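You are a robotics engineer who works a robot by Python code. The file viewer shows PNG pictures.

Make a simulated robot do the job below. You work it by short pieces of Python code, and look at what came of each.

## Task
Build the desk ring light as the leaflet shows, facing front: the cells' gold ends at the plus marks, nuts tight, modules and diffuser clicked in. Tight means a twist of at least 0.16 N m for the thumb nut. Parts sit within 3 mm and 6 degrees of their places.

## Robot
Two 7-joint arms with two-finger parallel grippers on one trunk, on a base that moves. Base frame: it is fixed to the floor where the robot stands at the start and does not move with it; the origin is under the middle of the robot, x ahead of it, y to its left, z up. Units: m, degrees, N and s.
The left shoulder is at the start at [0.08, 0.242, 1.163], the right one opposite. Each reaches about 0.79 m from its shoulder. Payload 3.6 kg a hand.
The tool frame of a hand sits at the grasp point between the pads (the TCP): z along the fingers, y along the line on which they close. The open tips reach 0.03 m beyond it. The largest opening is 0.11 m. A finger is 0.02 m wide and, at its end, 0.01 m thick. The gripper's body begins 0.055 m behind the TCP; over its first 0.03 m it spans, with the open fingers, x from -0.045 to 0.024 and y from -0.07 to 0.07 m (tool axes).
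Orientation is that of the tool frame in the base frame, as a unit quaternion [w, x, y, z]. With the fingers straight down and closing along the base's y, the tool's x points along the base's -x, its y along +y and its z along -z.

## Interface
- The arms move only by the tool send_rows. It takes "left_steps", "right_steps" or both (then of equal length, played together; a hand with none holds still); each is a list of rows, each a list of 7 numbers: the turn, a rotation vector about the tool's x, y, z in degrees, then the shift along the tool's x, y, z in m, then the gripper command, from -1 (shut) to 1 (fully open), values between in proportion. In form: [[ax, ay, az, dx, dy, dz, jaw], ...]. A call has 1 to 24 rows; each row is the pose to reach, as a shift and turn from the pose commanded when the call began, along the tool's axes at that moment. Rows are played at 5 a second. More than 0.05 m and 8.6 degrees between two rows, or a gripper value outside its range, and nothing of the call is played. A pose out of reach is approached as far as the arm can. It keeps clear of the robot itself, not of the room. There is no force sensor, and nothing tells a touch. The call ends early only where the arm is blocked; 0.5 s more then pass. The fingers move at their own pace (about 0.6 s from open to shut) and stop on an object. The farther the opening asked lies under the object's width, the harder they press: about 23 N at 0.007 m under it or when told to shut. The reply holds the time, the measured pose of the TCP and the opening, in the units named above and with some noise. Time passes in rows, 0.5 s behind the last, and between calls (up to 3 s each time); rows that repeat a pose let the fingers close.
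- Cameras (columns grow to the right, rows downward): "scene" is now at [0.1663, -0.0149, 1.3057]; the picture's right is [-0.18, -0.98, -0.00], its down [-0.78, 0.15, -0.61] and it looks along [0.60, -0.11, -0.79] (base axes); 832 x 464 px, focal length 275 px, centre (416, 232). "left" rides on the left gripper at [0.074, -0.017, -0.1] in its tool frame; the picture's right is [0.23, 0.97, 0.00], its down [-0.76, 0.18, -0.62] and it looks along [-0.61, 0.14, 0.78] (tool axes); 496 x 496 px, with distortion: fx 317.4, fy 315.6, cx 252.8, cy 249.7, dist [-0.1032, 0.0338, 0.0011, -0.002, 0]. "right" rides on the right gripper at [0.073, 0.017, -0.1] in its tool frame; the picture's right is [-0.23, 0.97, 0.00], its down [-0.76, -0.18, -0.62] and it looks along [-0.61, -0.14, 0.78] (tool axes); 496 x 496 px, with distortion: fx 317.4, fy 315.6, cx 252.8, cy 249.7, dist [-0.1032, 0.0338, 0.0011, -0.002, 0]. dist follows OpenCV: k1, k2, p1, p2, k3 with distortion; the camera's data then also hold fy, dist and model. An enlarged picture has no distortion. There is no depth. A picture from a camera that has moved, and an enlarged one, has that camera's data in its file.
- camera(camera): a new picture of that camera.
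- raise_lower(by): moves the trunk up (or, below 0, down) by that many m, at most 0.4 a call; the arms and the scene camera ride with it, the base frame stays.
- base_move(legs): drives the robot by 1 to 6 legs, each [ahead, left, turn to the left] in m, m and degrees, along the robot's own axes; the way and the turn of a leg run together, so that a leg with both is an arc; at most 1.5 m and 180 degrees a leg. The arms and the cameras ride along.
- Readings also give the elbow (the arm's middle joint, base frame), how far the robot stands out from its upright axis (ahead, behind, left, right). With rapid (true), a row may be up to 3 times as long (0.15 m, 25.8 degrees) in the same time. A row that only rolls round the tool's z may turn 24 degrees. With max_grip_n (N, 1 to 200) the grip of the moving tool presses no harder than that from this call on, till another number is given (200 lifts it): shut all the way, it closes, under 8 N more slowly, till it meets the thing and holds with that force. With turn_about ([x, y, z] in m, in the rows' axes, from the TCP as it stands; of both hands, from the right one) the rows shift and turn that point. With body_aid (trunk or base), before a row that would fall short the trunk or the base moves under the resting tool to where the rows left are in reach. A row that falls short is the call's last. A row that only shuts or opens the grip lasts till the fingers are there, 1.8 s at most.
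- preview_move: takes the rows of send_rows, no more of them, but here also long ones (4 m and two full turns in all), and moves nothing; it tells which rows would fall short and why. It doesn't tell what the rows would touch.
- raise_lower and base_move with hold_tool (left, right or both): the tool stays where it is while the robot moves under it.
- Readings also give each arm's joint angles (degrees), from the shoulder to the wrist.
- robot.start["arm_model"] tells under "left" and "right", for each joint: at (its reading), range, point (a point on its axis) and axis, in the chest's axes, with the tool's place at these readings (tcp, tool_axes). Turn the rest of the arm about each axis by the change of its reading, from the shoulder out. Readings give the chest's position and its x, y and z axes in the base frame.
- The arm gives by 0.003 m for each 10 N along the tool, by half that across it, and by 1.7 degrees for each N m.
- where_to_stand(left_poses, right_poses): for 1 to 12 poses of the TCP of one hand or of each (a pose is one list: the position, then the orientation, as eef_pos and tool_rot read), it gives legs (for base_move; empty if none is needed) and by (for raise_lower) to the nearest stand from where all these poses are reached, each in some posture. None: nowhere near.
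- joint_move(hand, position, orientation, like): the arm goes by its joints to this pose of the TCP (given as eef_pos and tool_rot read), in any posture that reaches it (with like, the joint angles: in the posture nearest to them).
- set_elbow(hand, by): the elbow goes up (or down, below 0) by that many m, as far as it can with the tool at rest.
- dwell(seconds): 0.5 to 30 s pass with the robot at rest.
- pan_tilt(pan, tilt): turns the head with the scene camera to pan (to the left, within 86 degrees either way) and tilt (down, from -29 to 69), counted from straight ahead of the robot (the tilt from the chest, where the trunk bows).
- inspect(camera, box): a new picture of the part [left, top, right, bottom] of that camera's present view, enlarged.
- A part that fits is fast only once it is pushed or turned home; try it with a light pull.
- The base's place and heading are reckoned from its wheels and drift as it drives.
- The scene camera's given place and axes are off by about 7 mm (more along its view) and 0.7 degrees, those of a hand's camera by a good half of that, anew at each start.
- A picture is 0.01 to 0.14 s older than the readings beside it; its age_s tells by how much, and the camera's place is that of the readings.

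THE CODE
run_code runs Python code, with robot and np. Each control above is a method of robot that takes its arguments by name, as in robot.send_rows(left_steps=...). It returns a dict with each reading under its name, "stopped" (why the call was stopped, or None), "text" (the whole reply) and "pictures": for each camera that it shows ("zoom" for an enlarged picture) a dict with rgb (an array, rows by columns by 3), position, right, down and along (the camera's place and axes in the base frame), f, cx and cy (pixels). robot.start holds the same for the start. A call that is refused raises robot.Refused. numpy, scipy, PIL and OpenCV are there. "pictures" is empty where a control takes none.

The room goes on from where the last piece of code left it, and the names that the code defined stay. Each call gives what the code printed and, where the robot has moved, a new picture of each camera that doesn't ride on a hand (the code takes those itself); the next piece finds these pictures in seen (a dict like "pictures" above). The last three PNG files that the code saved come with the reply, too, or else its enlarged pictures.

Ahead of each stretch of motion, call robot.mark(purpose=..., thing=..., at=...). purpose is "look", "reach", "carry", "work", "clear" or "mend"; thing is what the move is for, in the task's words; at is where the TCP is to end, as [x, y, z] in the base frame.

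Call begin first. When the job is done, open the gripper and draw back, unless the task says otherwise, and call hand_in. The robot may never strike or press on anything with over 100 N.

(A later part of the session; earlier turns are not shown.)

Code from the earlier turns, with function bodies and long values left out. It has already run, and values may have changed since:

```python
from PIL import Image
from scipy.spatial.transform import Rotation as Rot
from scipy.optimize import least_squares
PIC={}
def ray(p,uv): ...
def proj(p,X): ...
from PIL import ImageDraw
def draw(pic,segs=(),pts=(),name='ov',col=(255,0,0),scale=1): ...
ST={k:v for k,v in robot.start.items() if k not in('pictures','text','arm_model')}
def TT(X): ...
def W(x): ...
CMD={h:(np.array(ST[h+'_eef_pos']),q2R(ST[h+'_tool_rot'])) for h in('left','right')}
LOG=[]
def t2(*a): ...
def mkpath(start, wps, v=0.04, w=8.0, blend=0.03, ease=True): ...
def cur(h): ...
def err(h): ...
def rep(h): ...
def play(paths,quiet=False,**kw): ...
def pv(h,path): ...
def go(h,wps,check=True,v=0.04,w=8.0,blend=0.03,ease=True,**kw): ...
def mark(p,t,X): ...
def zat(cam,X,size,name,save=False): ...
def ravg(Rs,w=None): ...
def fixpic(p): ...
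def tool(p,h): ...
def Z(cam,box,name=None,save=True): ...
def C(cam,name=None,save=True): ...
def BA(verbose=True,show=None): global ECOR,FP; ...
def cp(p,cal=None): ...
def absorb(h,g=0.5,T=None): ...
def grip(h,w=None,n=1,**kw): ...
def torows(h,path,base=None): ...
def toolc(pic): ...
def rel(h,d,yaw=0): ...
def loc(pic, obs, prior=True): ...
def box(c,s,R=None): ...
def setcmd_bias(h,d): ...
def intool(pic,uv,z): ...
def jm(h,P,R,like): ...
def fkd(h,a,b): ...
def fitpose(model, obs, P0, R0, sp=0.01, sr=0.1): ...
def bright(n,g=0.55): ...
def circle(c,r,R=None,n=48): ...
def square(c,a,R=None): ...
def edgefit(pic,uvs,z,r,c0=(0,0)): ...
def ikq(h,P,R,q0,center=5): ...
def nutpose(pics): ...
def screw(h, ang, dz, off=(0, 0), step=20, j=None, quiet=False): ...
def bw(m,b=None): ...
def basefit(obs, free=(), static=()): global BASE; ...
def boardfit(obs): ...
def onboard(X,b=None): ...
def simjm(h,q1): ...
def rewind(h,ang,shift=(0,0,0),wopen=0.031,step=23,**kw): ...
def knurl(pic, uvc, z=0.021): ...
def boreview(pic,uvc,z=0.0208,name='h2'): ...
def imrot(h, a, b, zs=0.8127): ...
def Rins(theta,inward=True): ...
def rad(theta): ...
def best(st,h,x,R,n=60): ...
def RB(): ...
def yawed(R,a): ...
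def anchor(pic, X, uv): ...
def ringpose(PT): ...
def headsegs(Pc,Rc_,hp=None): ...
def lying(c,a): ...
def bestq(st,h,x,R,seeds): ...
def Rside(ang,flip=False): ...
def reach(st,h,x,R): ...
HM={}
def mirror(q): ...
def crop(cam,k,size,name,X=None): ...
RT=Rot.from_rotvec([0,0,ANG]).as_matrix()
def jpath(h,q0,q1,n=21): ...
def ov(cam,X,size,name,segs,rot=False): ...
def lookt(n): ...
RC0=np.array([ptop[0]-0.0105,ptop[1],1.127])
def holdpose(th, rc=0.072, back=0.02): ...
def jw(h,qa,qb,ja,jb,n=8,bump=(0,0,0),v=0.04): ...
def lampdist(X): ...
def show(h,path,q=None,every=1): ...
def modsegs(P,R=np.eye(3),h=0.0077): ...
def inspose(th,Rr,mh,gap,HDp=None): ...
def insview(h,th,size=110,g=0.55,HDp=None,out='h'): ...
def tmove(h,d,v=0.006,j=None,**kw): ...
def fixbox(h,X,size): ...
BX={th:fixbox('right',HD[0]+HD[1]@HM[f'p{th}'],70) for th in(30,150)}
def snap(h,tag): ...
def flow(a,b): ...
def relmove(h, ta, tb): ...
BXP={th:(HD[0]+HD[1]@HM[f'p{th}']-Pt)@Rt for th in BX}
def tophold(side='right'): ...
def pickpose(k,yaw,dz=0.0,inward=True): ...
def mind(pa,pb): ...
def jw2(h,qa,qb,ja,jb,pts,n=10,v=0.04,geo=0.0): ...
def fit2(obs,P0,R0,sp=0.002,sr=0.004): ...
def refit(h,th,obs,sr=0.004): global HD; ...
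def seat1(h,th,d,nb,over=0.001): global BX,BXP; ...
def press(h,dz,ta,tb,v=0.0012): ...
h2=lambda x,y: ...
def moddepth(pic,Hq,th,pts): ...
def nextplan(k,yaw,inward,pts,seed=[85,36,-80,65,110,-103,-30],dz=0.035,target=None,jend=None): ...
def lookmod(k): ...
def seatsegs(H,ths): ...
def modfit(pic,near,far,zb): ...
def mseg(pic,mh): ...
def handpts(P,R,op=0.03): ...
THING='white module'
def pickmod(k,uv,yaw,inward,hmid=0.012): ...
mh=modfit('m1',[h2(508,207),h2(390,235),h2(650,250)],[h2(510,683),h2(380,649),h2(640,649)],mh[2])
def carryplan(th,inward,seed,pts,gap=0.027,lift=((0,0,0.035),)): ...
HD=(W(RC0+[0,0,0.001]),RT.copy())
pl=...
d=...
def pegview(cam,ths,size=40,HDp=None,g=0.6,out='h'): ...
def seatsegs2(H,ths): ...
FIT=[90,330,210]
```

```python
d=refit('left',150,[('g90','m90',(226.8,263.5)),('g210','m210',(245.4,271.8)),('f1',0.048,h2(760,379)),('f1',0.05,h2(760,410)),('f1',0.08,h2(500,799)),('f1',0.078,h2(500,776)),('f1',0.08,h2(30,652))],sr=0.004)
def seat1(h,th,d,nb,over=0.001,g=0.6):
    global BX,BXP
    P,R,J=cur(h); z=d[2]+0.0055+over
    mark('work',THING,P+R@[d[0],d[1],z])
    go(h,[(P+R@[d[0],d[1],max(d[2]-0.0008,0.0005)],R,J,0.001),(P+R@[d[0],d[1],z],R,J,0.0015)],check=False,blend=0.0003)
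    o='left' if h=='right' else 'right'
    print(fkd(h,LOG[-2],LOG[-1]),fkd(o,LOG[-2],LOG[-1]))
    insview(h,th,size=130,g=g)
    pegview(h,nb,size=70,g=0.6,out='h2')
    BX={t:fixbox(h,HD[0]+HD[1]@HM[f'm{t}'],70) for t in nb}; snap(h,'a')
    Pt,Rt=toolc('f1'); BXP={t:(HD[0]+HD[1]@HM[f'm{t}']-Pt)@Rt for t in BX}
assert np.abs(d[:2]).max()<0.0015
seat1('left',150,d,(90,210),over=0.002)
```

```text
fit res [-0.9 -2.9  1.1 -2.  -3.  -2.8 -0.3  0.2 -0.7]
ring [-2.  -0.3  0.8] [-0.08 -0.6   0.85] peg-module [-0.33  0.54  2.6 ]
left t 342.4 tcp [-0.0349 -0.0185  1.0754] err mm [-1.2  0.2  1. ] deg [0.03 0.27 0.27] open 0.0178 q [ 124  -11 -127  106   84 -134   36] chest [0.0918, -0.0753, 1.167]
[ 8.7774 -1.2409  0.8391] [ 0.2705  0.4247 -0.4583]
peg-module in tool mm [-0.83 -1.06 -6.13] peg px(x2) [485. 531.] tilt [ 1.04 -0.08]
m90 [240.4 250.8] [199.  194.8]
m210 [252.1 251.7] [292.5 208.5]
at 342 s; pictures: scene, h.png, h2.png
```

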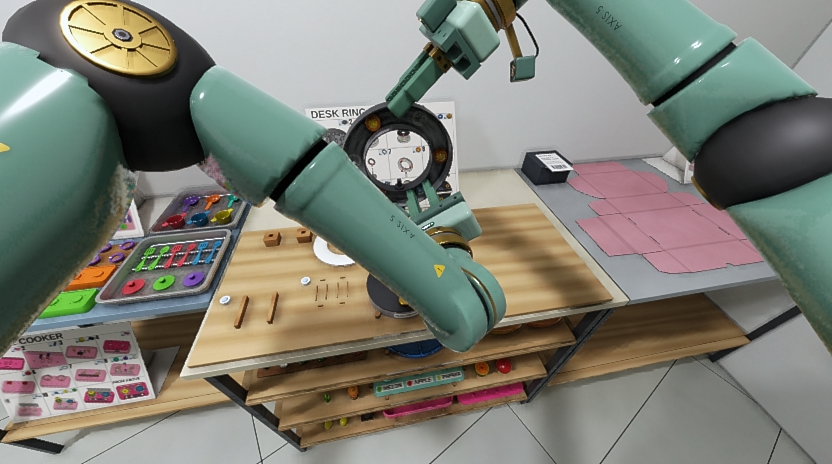

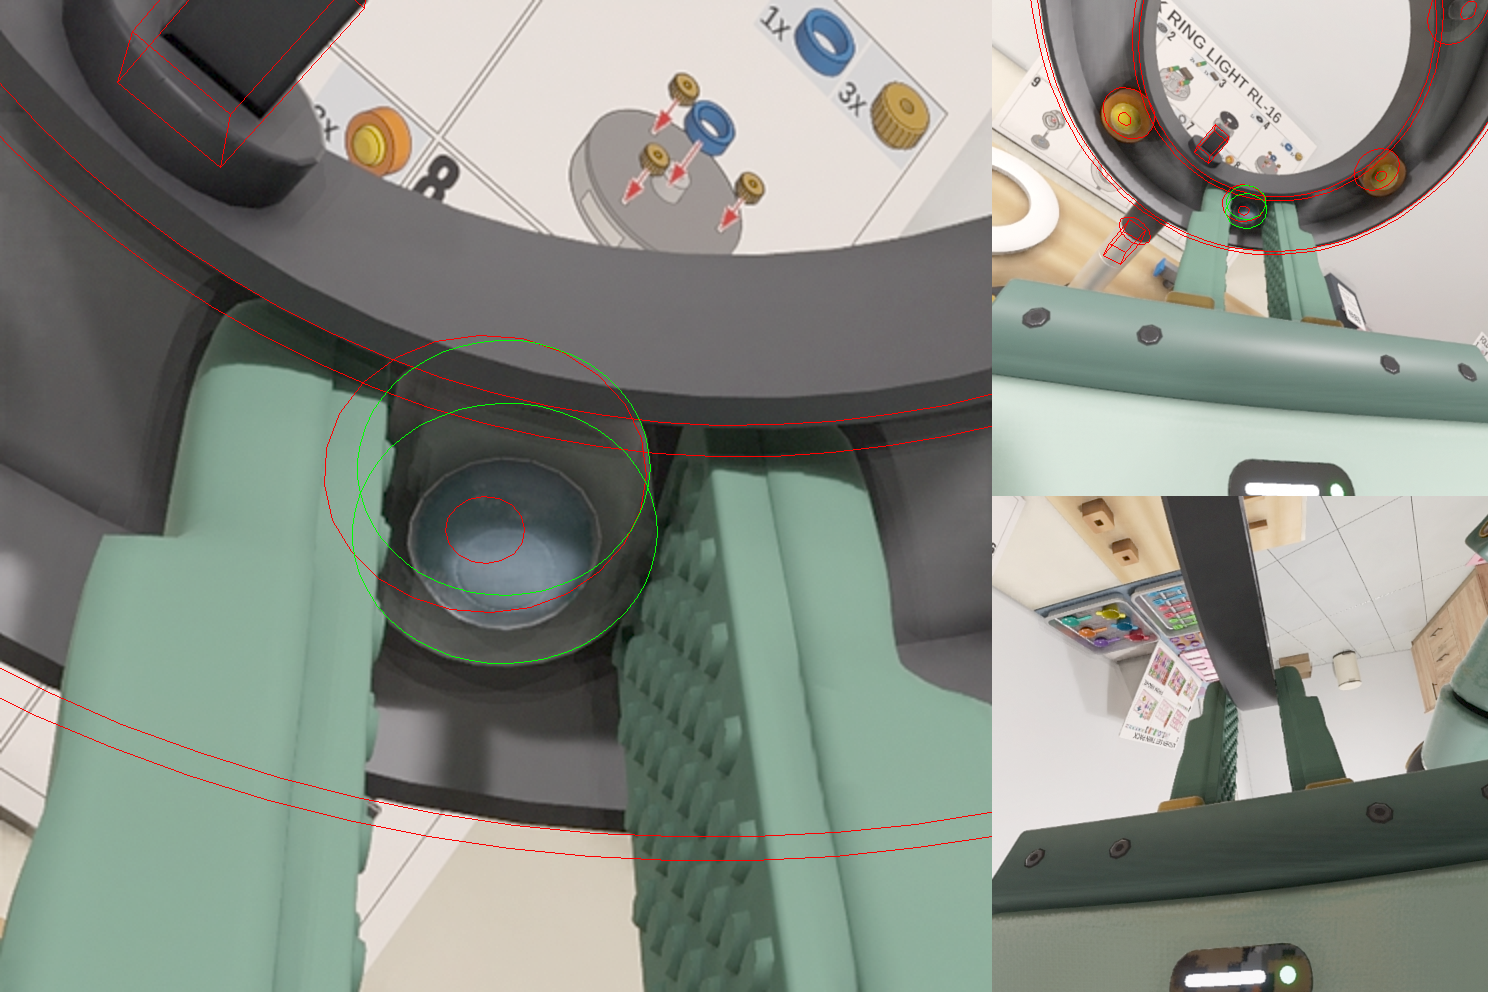

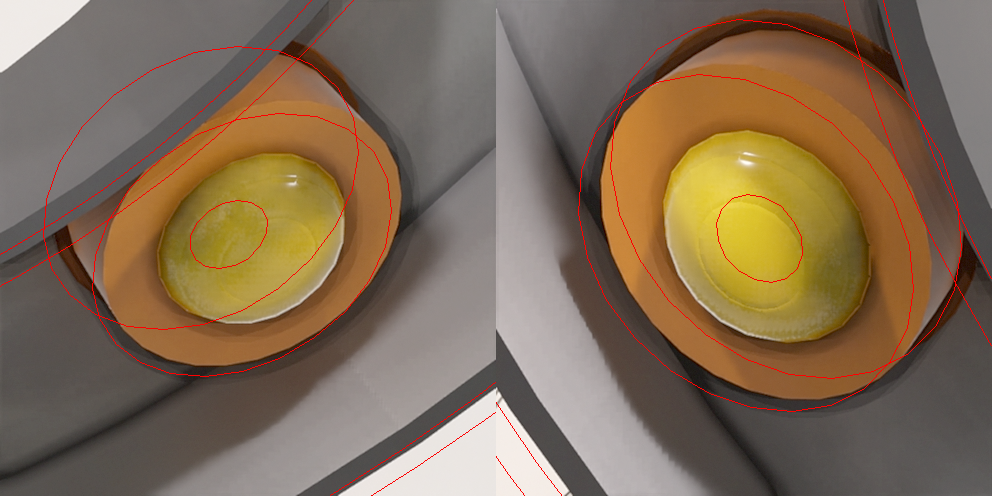

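```python
press('left',0.008,'a','b',v=0.0015)
insview('left',150,size=130,g=0.6)
```

```text
left t 343.9 tcp [-0.0298 -0.0182  1.0743] err mm [-4.1  0.6 -0.1] deg [0.17 0.11 0.25] open 0.0178 q [ 123  -11 -127  106   82 -133   35] chest [0.0919, -0.0747, 1.1675]
hand [ 4.77 -0.79 -1.06] holder [ 1.17 -0.85 -0.37] holder opening 0.0195
90 [14  4] 0.98; 210 [-9  5] 0.99; xyz [ 0.4   0.05 -1.8 ] z only -1.37
peg-module in tool mm [ -0.6   -0.66 -10.84] peg px(x2) [493. 554.] tilt [ 0.95 -0.26]
at 344 s; pictures: scene, h.png
```

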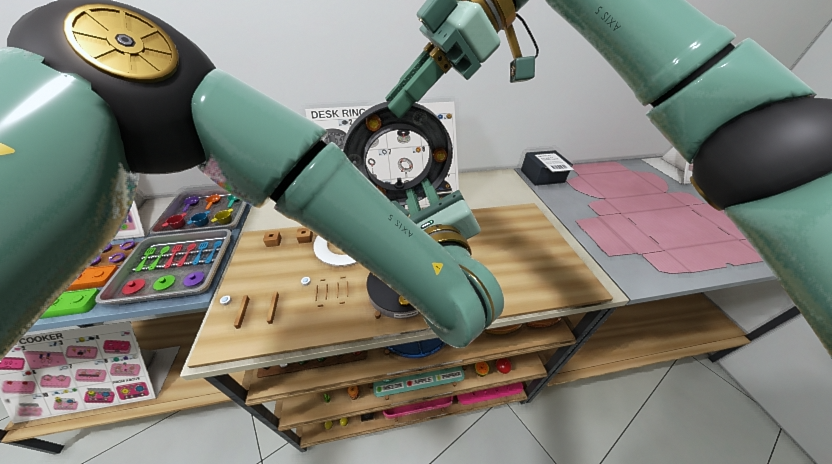

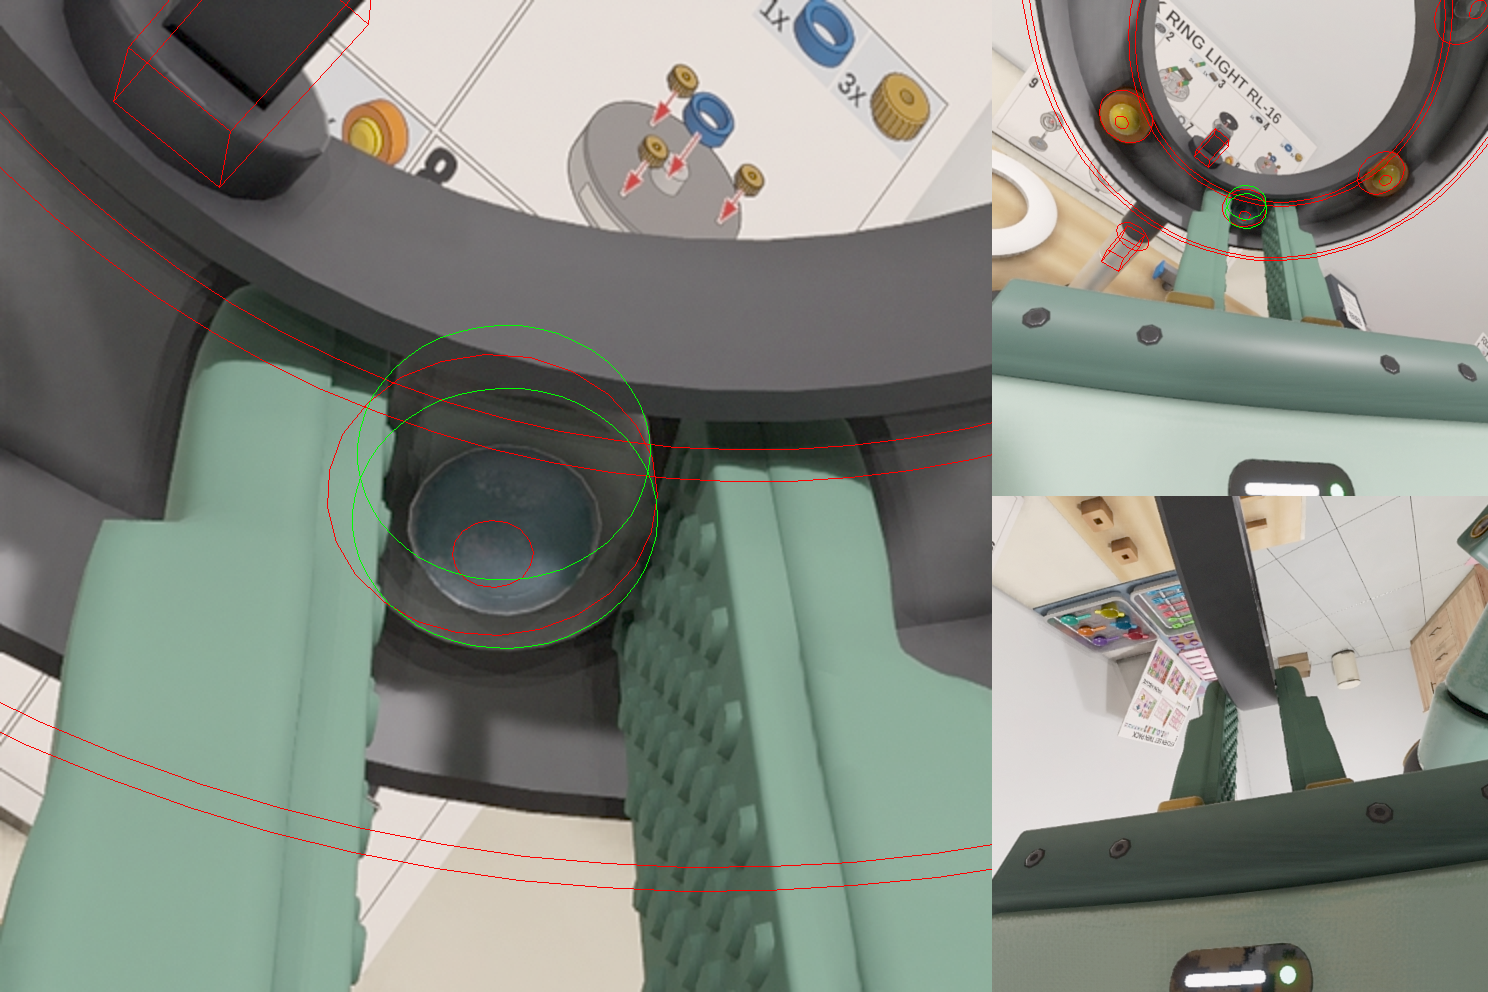

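```python
press('left',-0.0145,'b','c',v=0.003)
insview('left',150,size=130,g=0.6)
```

```text
left t 345.5 tcp [-0.0403 -0.0188  1.0749] err mm [-0.2  0.   0.5] deg [-0.01  0.12  0.07] open 0.0178 q [ 124  -12 -127  107   85 -136   38] chest [0.0928, -0.0736, 1.1665]
hand [-10.11   1.11   0.1 ] holder [-1.54  1.15  0.93] holder opening 0.0196
90 [-27 -33] 0.97; 210 [ 37 -18] 0.98; xyz [-0.44  0.46  5.71] z only 5.13
peg-module in tool mm [-0.93 -0.34 -1.03] peg px(x2) [488. 515.] tilt [ 1.03 -0.3 ]
at 346 s; pictures: scene, h.png
```

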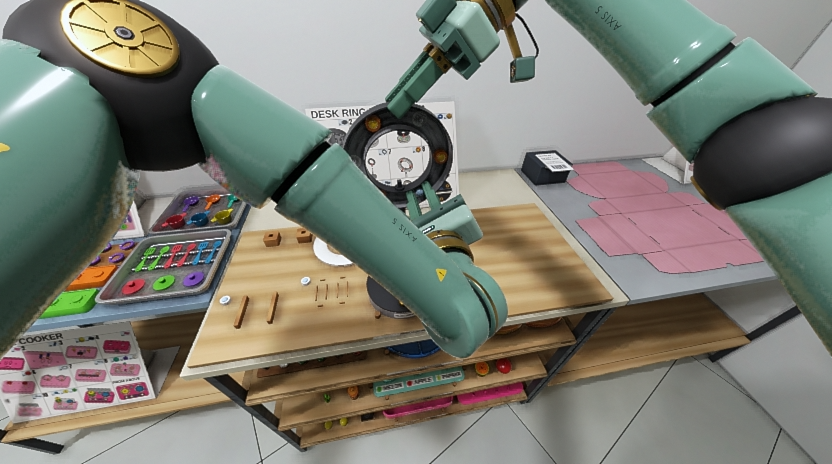

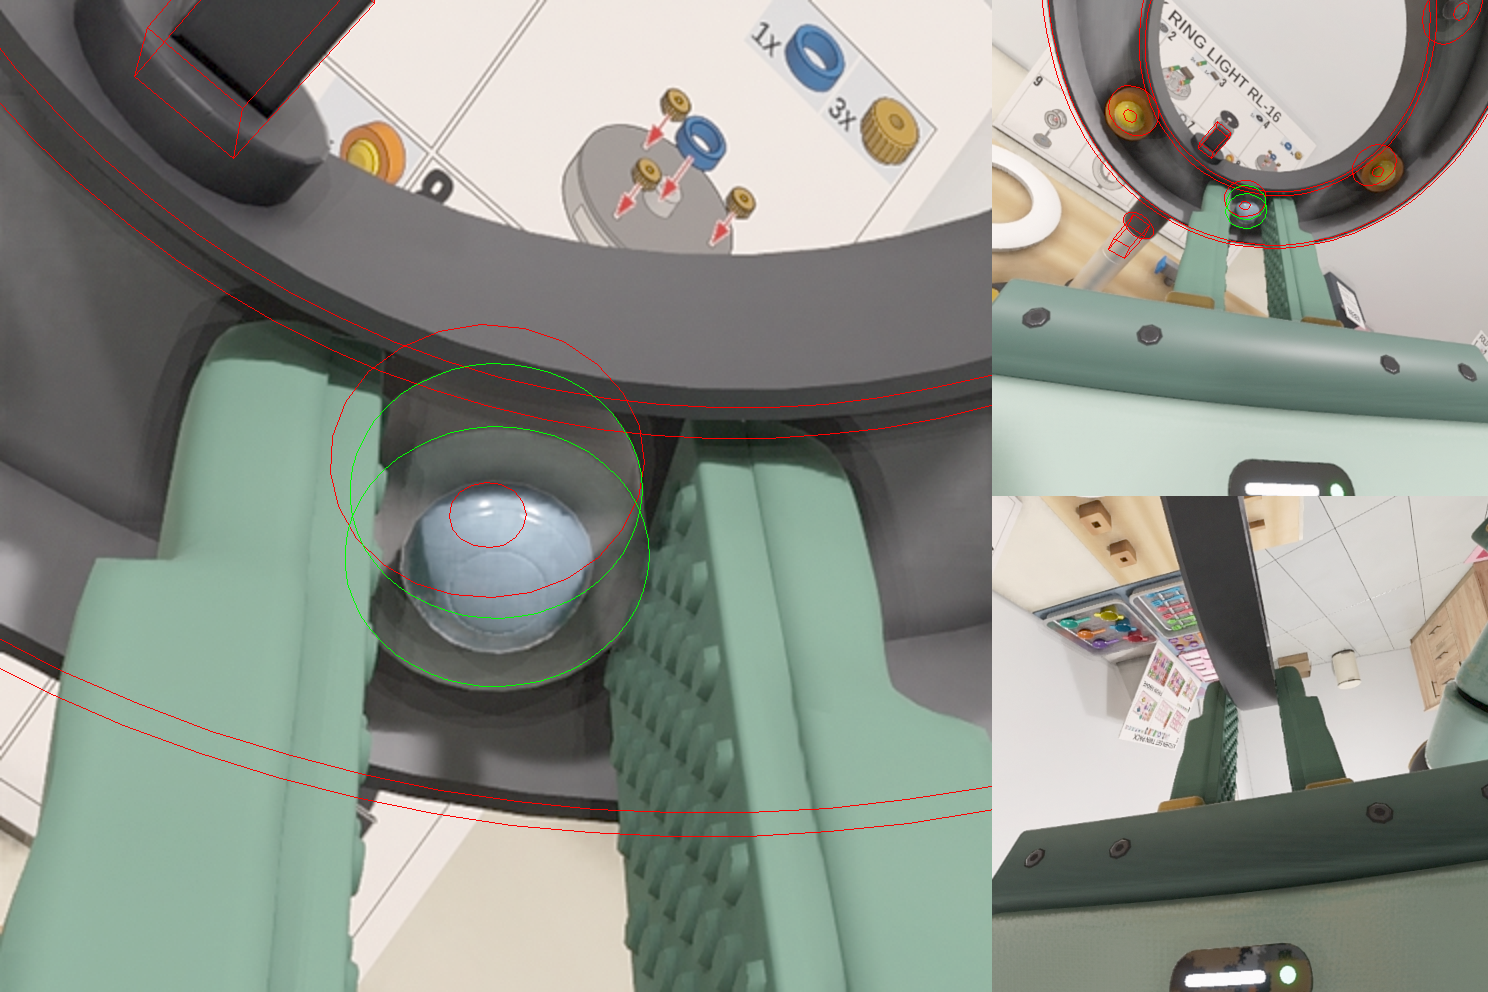

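```python
mark('work',THING,CMD['left'][0]+CMD['left'][1]@[0,0,0.008])
tmove('left',[0,0,-0.006],v=0.003)
insview('left',150,size=130,g=0.6)
pegview('left',(90,210),size=70,g=0.6,out='h2')
```

```text
left t 346.4 tcp [-0.0465 -0.018   1.0752] err mm [-0.4  0.8  0.8] deg [ 0.07  0.11 -0.01] open 0.0178 q [ 124  -12 -127  108   87 -137   40] chest [0.0928, -0.0735, 1.1665]
peg-module in tool mm [-0.96 -0.35  5.2 ] peg px(x2) [487. 490.] tilt [ 0.99 -0.28]
m90 [244.5 253.6] [207.2 203.9]
m210 [250.3 250.1] [284.4 212.1]
at 346 s; pictures: scene, h.png, h2.png
```

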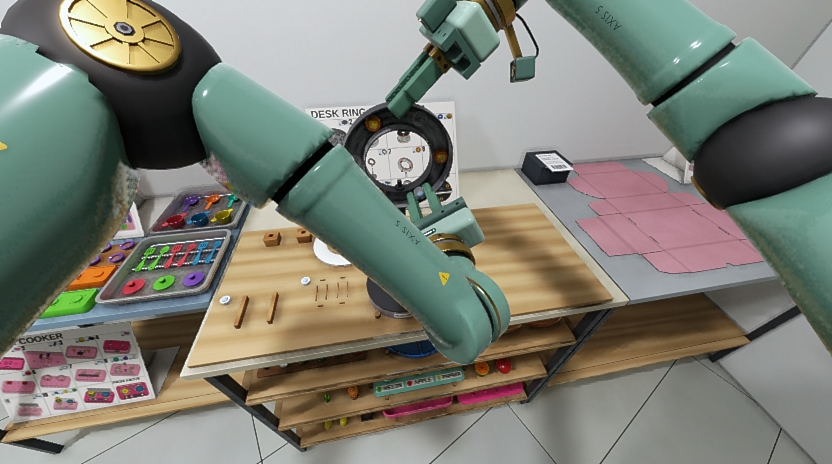

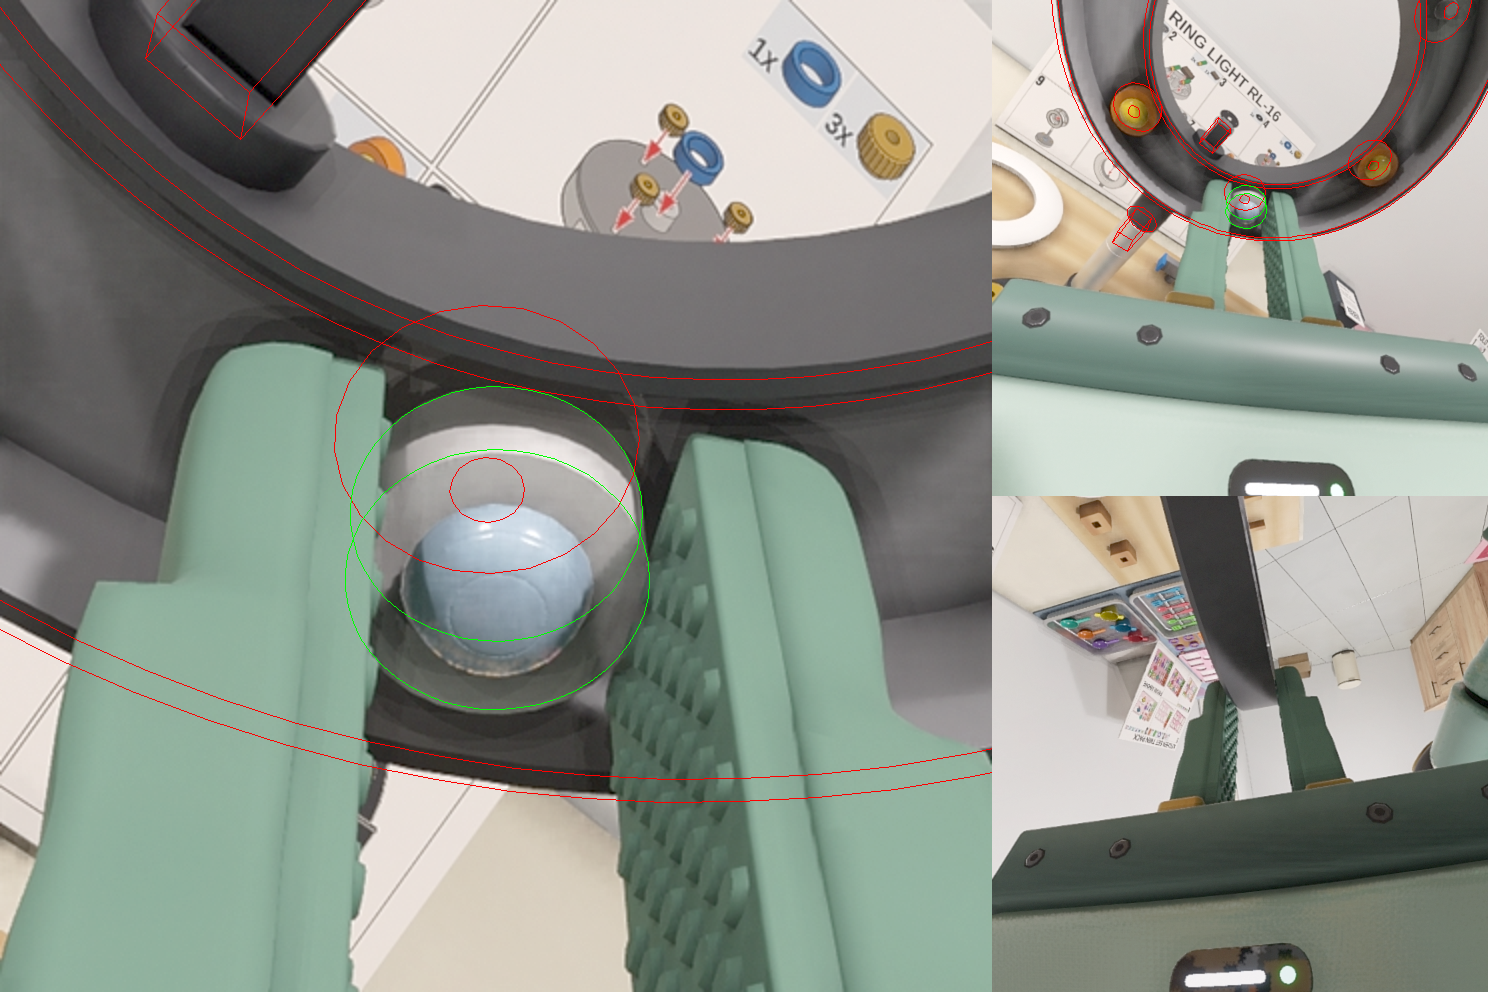

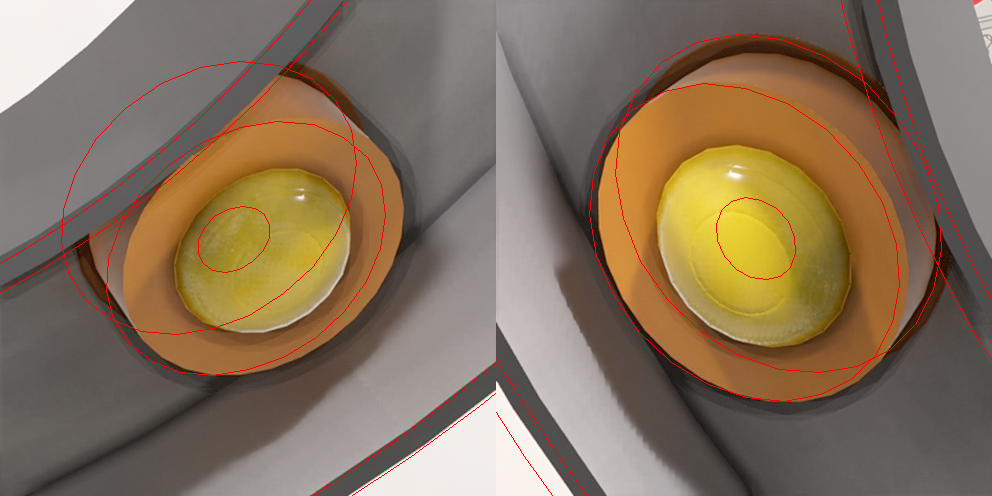

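```python
for th in range(30,360,60): HM[f'm{th}']=rad(th)*0.064+[0.0086,0,0]
mh[0]-=0.0001
d=refit('left',150,[('g90','m90',(261,252)),('g210','m210',(258.8,250.6)),('f1',0.048,h2(720,368)),('f1',0.05,h2(720,399)),('f1',0.08,h2(500,783)),('f1',0.078,h2(500,760)),('f1',0.08,h2(30,630)),('g210',0.048,(399,120)),('g90',0.048,(180,143))],sr=0.01)
Pt,Rt=toolc('f1'); print('tilt',np.degrees(HD[1][:,0]@Rt[:,:2]).round(2))
Z('scene',[340,255,470,328],'hb')
print(fkd('right',LOG[-12],LOG[-1])); rep('right')
```

```text
fit res [ 0.7  0.1 -2.1  0.3 -2.4 -2.   0.7  1.1 -0.5  4.4  2.7]
ring [-2.2  0.4  0.7] [-0.88 -2.04 -0.33] peg-module [-0.45  0.16  5.65]
tilt [1.66 1.45]
[-1.1034  0.051   1.1122]
right t 346.4 tcp [-0.0069 -0.0009  1.2217] err mm [-1.2  1.8  0. ] deg [-0.03 -0.25  0.28] open 0.0196 q [ 108   15  -64   62  152 -107  -11] chest [0.0928, -0.0735, 1.1665]
at 346 s; pictures: hb.png
```

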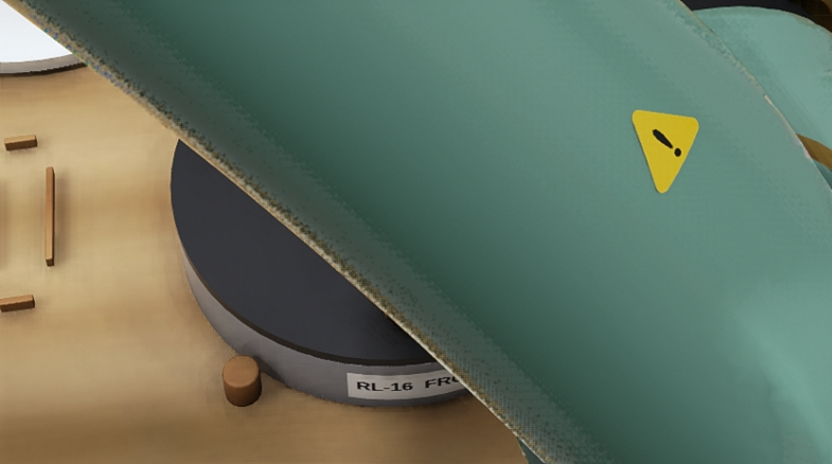

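```python
from scipy.ndimage import map_coordinates,gaussian_filter
def rimpics(cam,H,ths,size=120,tag='q'):
    ns=[]
    for th in ths:
        X=H[0]+H[1]@(rad(th)*0.064); u=proj(cp(C(cam)),X)[0]
        if 10<u[0]<(486 if cam!='scene' else 820) and 10<u[1]<486: zat(cam,X,size,f'{tag}{th}'); ns.append(f'{tag}{th}')
    return ns
def rimfit(ns,H,win=0.0018,edges=((0.048,-1),(0.05,1),(0.078,-1),(0.08,1)),sr=0.03,sp=0.004,show_='h',mask=None):
    P0,R0=H; x=np.zeros(6)
    G={}
    for n in ns:
        im=PIC[n]['rgb'].astype(float); g=gaussian_filter(np.log(im.mean(2)+8),1.0); sat=gaussian_filter((im.max(2)-im.min(2))/(im.max(2)+8),1.0); gr=gaussian_filter(((im[...,1]-im[...,0])/(im[...,1]+8)),1.0); G[n]=(g,gr,cp(n))
    for it,w in enumerate((win,0.0008,0.0004)):
        Pc=P0+x[:3]; Rc_=R0@Rot.from_rotvec(x[3:]).as_matrix(); O_=[]
        for n in ns:
            g,gr,p=G[n]; Hh,Ww=g.shape
            for r,sg in edges:
                re=r*(1-0.00143); t=np.linspace(-w,w,41)
                for a in np.arange(0,360,2.0):
                    u0=proj(p,Pc+Rc_@(rad(a)*re))[0]
                    if not(12<u0[0]<Ww-12 and 12<u0[1]<Hh-12): continue
                    u1=proj(p,Pc+Rc_@(rad(a)*(re+0.001)))[0]; U=u0+np.outer(t/0.001,u1-u0)
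                    if (U<1).any() or (U[:,0]>Ww-2).any() or (U[:,1]>Hh-2).any(): continue
                    if map_coordinates(gr,U.T[::-1],order=1).max()>0.12: continue
                    f=map_coordinates(g,U.T[::-1],order=1); df=sg*np.gradient(f)/np.linalg.norm(U[1]-U[0]); i=df[1:-1].argmax()+1
                    if df[i]<0.025 or i in(1,39): continue
                    O_.append((n,re,U[i],min(df[i]/0.08,1)))
        def res(x):
            R=R0@Rot.from_rotvec(x[3:]).as_matrix(); out=[]
            for (o,D,re,wt) in RAYS:
                tt=((P0+x[:3]-o)@R[:,0])/(D@R[:,0]); l=(o+D*tt[:,None]-P0-x[:3])@R; out.append(wt*(np.hypot(l[:,1],l[:,2])-re)/0.0001)
            return np.r_[np.concatenate(out),x[:3]/sp,x[3]/0.002,x[4:]/sr]
        RAYS=[]
        for n in ns:
            oo=[o for o in O_ if o[0]==n]
            if oo: RAYS.append((G[n][2]['position'],np.array([ray(G[n][2],o[2])[1] for o in oo]),np.array([o[1] for o in oo]),np.array([o[3] for o in oo])))
        s=least_squares(res,x,x_scale=0.001,loss='cauchy',f_scale=1.5); x=s.x
    H2=(P0+x[:3],R0@Rot.from_rotvec(x[3:]).as_matrix())
    print('rimfit n',len(O_),'med',round(np.median(np.abs(s.fun[:-6])),2),'ring',((TT(H2[0])-RC0)*1000).round(2),np.degrees(Rot.from_matrix(RT.T@H2[1]).as_rotvec()).round(2))
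    if show_:
        ims=[]
        for n in ns:
            PIC['tmp']=dict(PIC[n]); PIC['tmp']['rgb']=bright(n,0.6); im=draw('tmp',headsegs(*H2)+seatsegs2(H2,FIT),name=None); dr=ImageDraw.Draw(im)
            for o in O_:
                if o[0]==n: dr.ellipse([o[2][0]-1,o[2][1]-1,o[2][0]+1,o[2][1]+1],fill=(0,255,0))
            ims.append(np.array(im))
        while len(ims)%3: ims.append(ims[0]*0)
        Image.fromarray(np.vstack([np.hstack(ims[i:i+3]) for i in range(0,len(ims),3)])).save(show_+'.png')
    return H2
ns=rimpics('left',HD,(45,85,125,175,210,240)); print(ns)
H0=(HD[0],Rot.from_rotvec([0,0,0]).as_matrix()@RT)
H0=(HD[0]+HD[1]@HM['p150']-RT@HM['p150'],RT.copy())
Hq=rimfit(ns,H0)
Pt,Rt=toolc(ns[0]); print('tilt',np.degrees(Hq[1][:,0]@Rt[:,:2]).round(2),((Hq[0]+Hq[1]@HM['p150']-Pt)@Rt-mh)*1000)
```

```text
['q45', 'q85', 'q125', 'q175', 'q210', 'q240']
rimfit n 373 med 0.42 ring [-0.61 -0.43  1.65] [-0.    0.39  0.16]
tilt [-0.21 -0.18] [-0.439   0.0777  5.2041]
at 346 s; pictures: h.png
```

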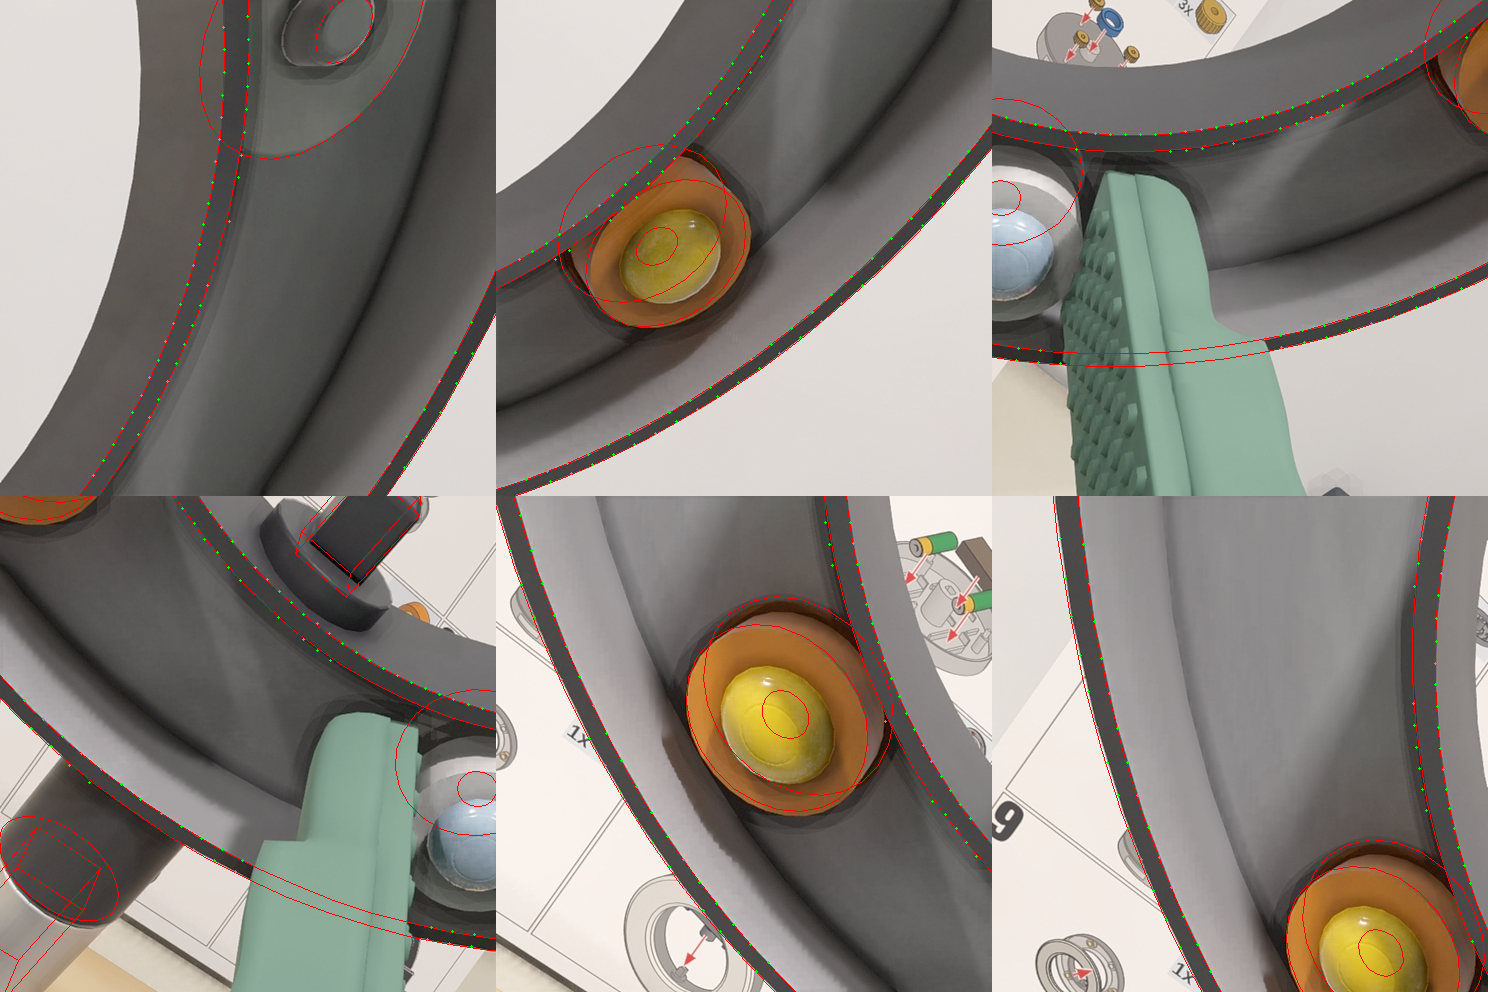

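```python
HD=Hq
def state(h,th,dz=None,show_=None,win=0.0018,offs=(-100,-62,-25,25,62,100)):
    global HD
    H0=HD
    if dz is not None:   # prior: module on the peg's axis at this depth
        Pt,Rt=toolc(C(h,'f0',False)); H0=(Pt+Rt@(mh+[0,0,dz])-HD[1]@HM[f'p{th}'],HD[1])
    ns=rimpics(h,H0,[th+o for o in offs]); HD=rimfit(ns,H0,win=win,show_=show_)
    Pt,Rt=toolc(ns[0]); d=(HD[0]+HD[1]@HM[f'p{th}']-Pt)@Rt-mh
    print('tilt',np.degrees(HD[1][:,0]@Rt[:,:2]).round(2),'peg-module',(d*1000).round(2)); return d
P,R,J=cur('left')
go('left',[(P+R@[-0.0004,0.0001,0.004],R,J,0.002),(P+R@[-0.0004,0.0001,0.0125],R,J,0.0015)],check=False,blend=0.0003)
print(fkd('left',LOG[-2],LOG[-1]),fkd('right',LOG[-2],LOG[-1]))
d=state('left',150,-0.004,'h2')
insview('left',150,size=130,g=0.6)
```

```text
left t 348.5 tcp [-0.0353 -0.0189  1.0741] err mm [-1.7  0.2 -0. ] deg [0.06 0.15 0.14] open 0.0178 q [ 123  -11 -127  106   83 -134   36] chest [0.0928, -0.0736, 1.1665]
[11.8739 -0.9708 -0.8515] [ 0.507   0.2589 -0.6208]
rimfit n 293 med 0.38 ring [ 0.75 -0.31  1.26] [ 0.   -0.23  0.33]
tilt [0.39 0.12] peg-module [ 0.22 -0.29 -4.47]
peg-module in tool mm [ 0.22 -0.29 -4.47] peg px(x2) [493. 522.] tilt [0.39 0.12]
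at 349 s; pictures: scene, h2.png, h.png
```

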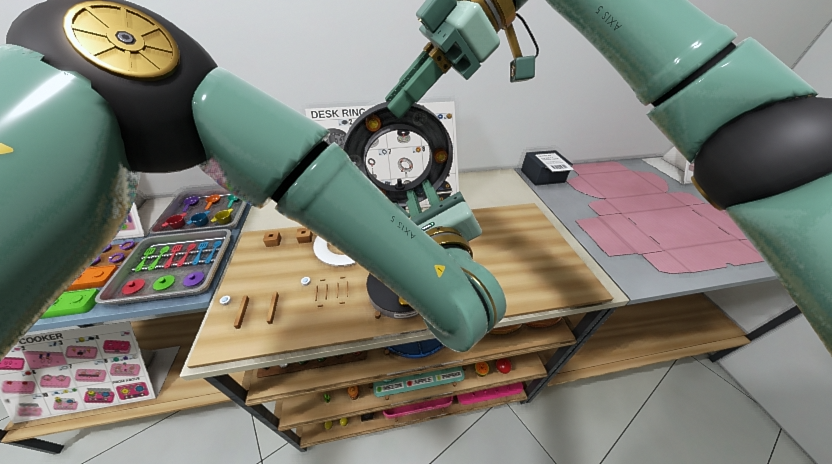

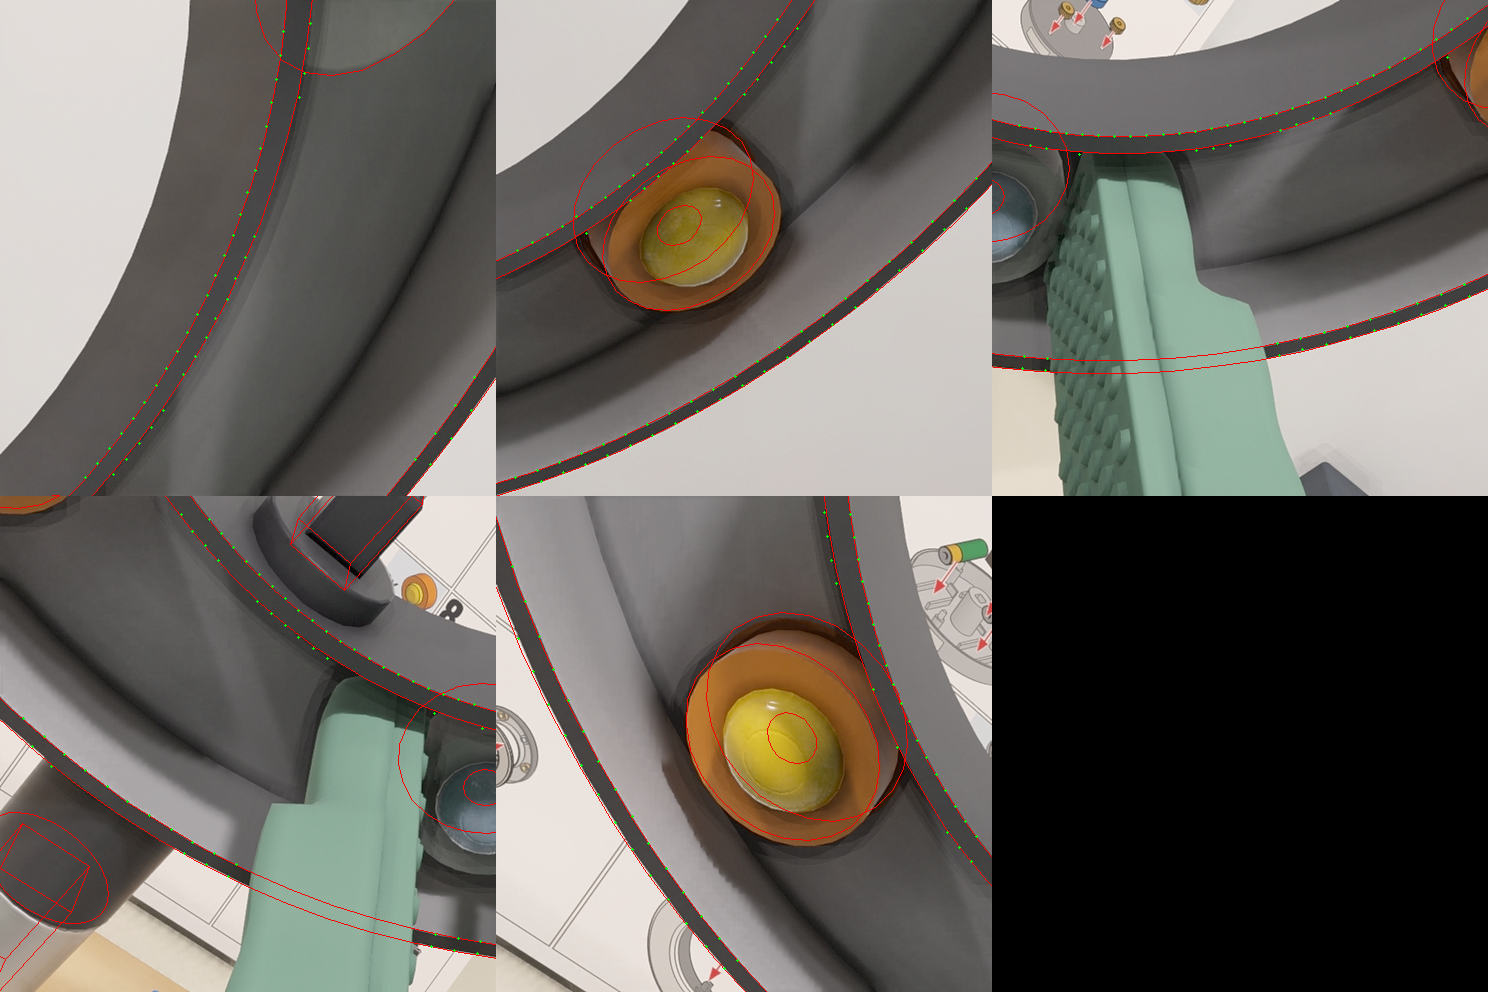

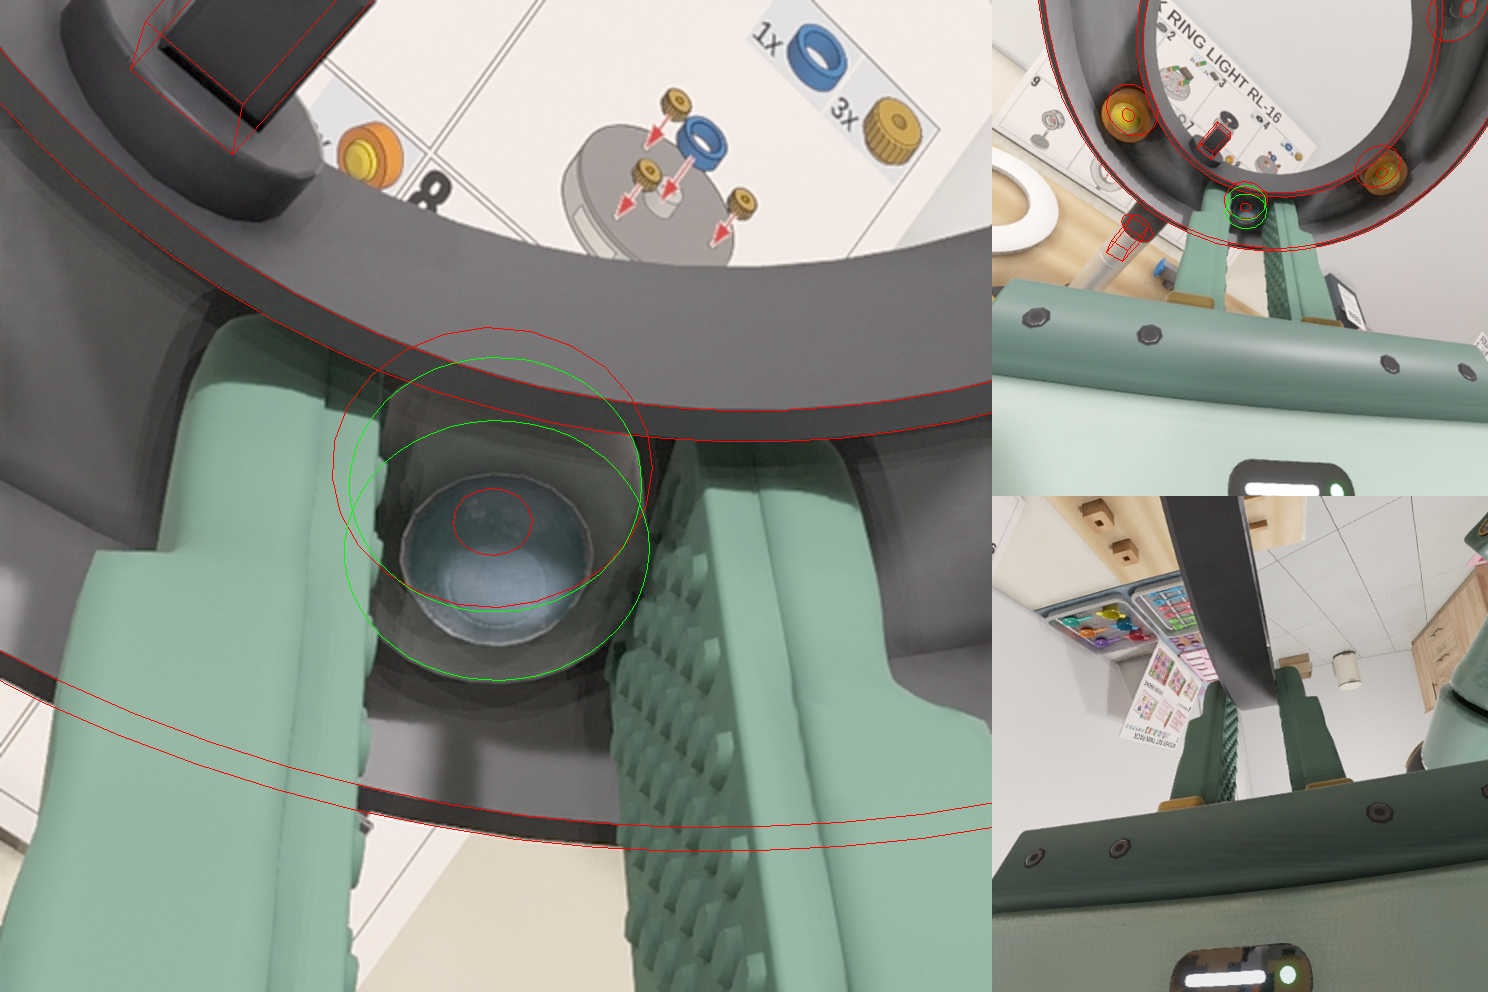

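```python
def press2(h,th,dz,ty=0.0,tx=0.0,v=0.0012,prior=-0.005,show_=None,lat=(0,0)):
    o='left' if h=='right' else 'right'; P,R,J=cur(h)
    R2=R@Rot.from_rotvec(np.radians([tx,ty,0])).as_matrix(); P2=P+R@(mh+[lat[0],lat[1],dz])-R2@mh
    go(h,[(P2,R2,J)],v=v,check=False,quiet=False); print('hand',fkd(h,LOG[-2],LOG[-1]).round(2),'holder',fkd(o,LOG[-2],LOG[-1]).round(2),'holder opening',ST[o+'_opening'])
    return state(h,th,prior,show_)
d=press2('left',150,0.005,ty=1.2)
insview('left',150,size=130,g=0.6)
```

```text
left t 349.8 tcp [-0.0315 -0.0195  1.0736] err mm [-2.8 -0.1  0.1] deg [-0.01 -0.06 -0.04] open 0.0178 q [ 123  -12 -128  105   83 -135   37] chest [0.0925, -0.0735, 1.1666]
hand [ 3.06 -0.55 -0.63] holder [ 0.32 -0.31  0.61] holder opening 0.0193
rimfit n 286 med 0.34 ring [ 2.38 -1.51  1.38] [ 0.   -1.29  0.65]
tilt [0.21 0.05] peg-module [ 0.21 -0.45 -5.02]
peg-module in tool mm [ 0.21 -0.45 -5.02] peg px(x2) [490. 519.] tilt [0.21 0.05]
at 350 s; pictures: scene, h.png
```

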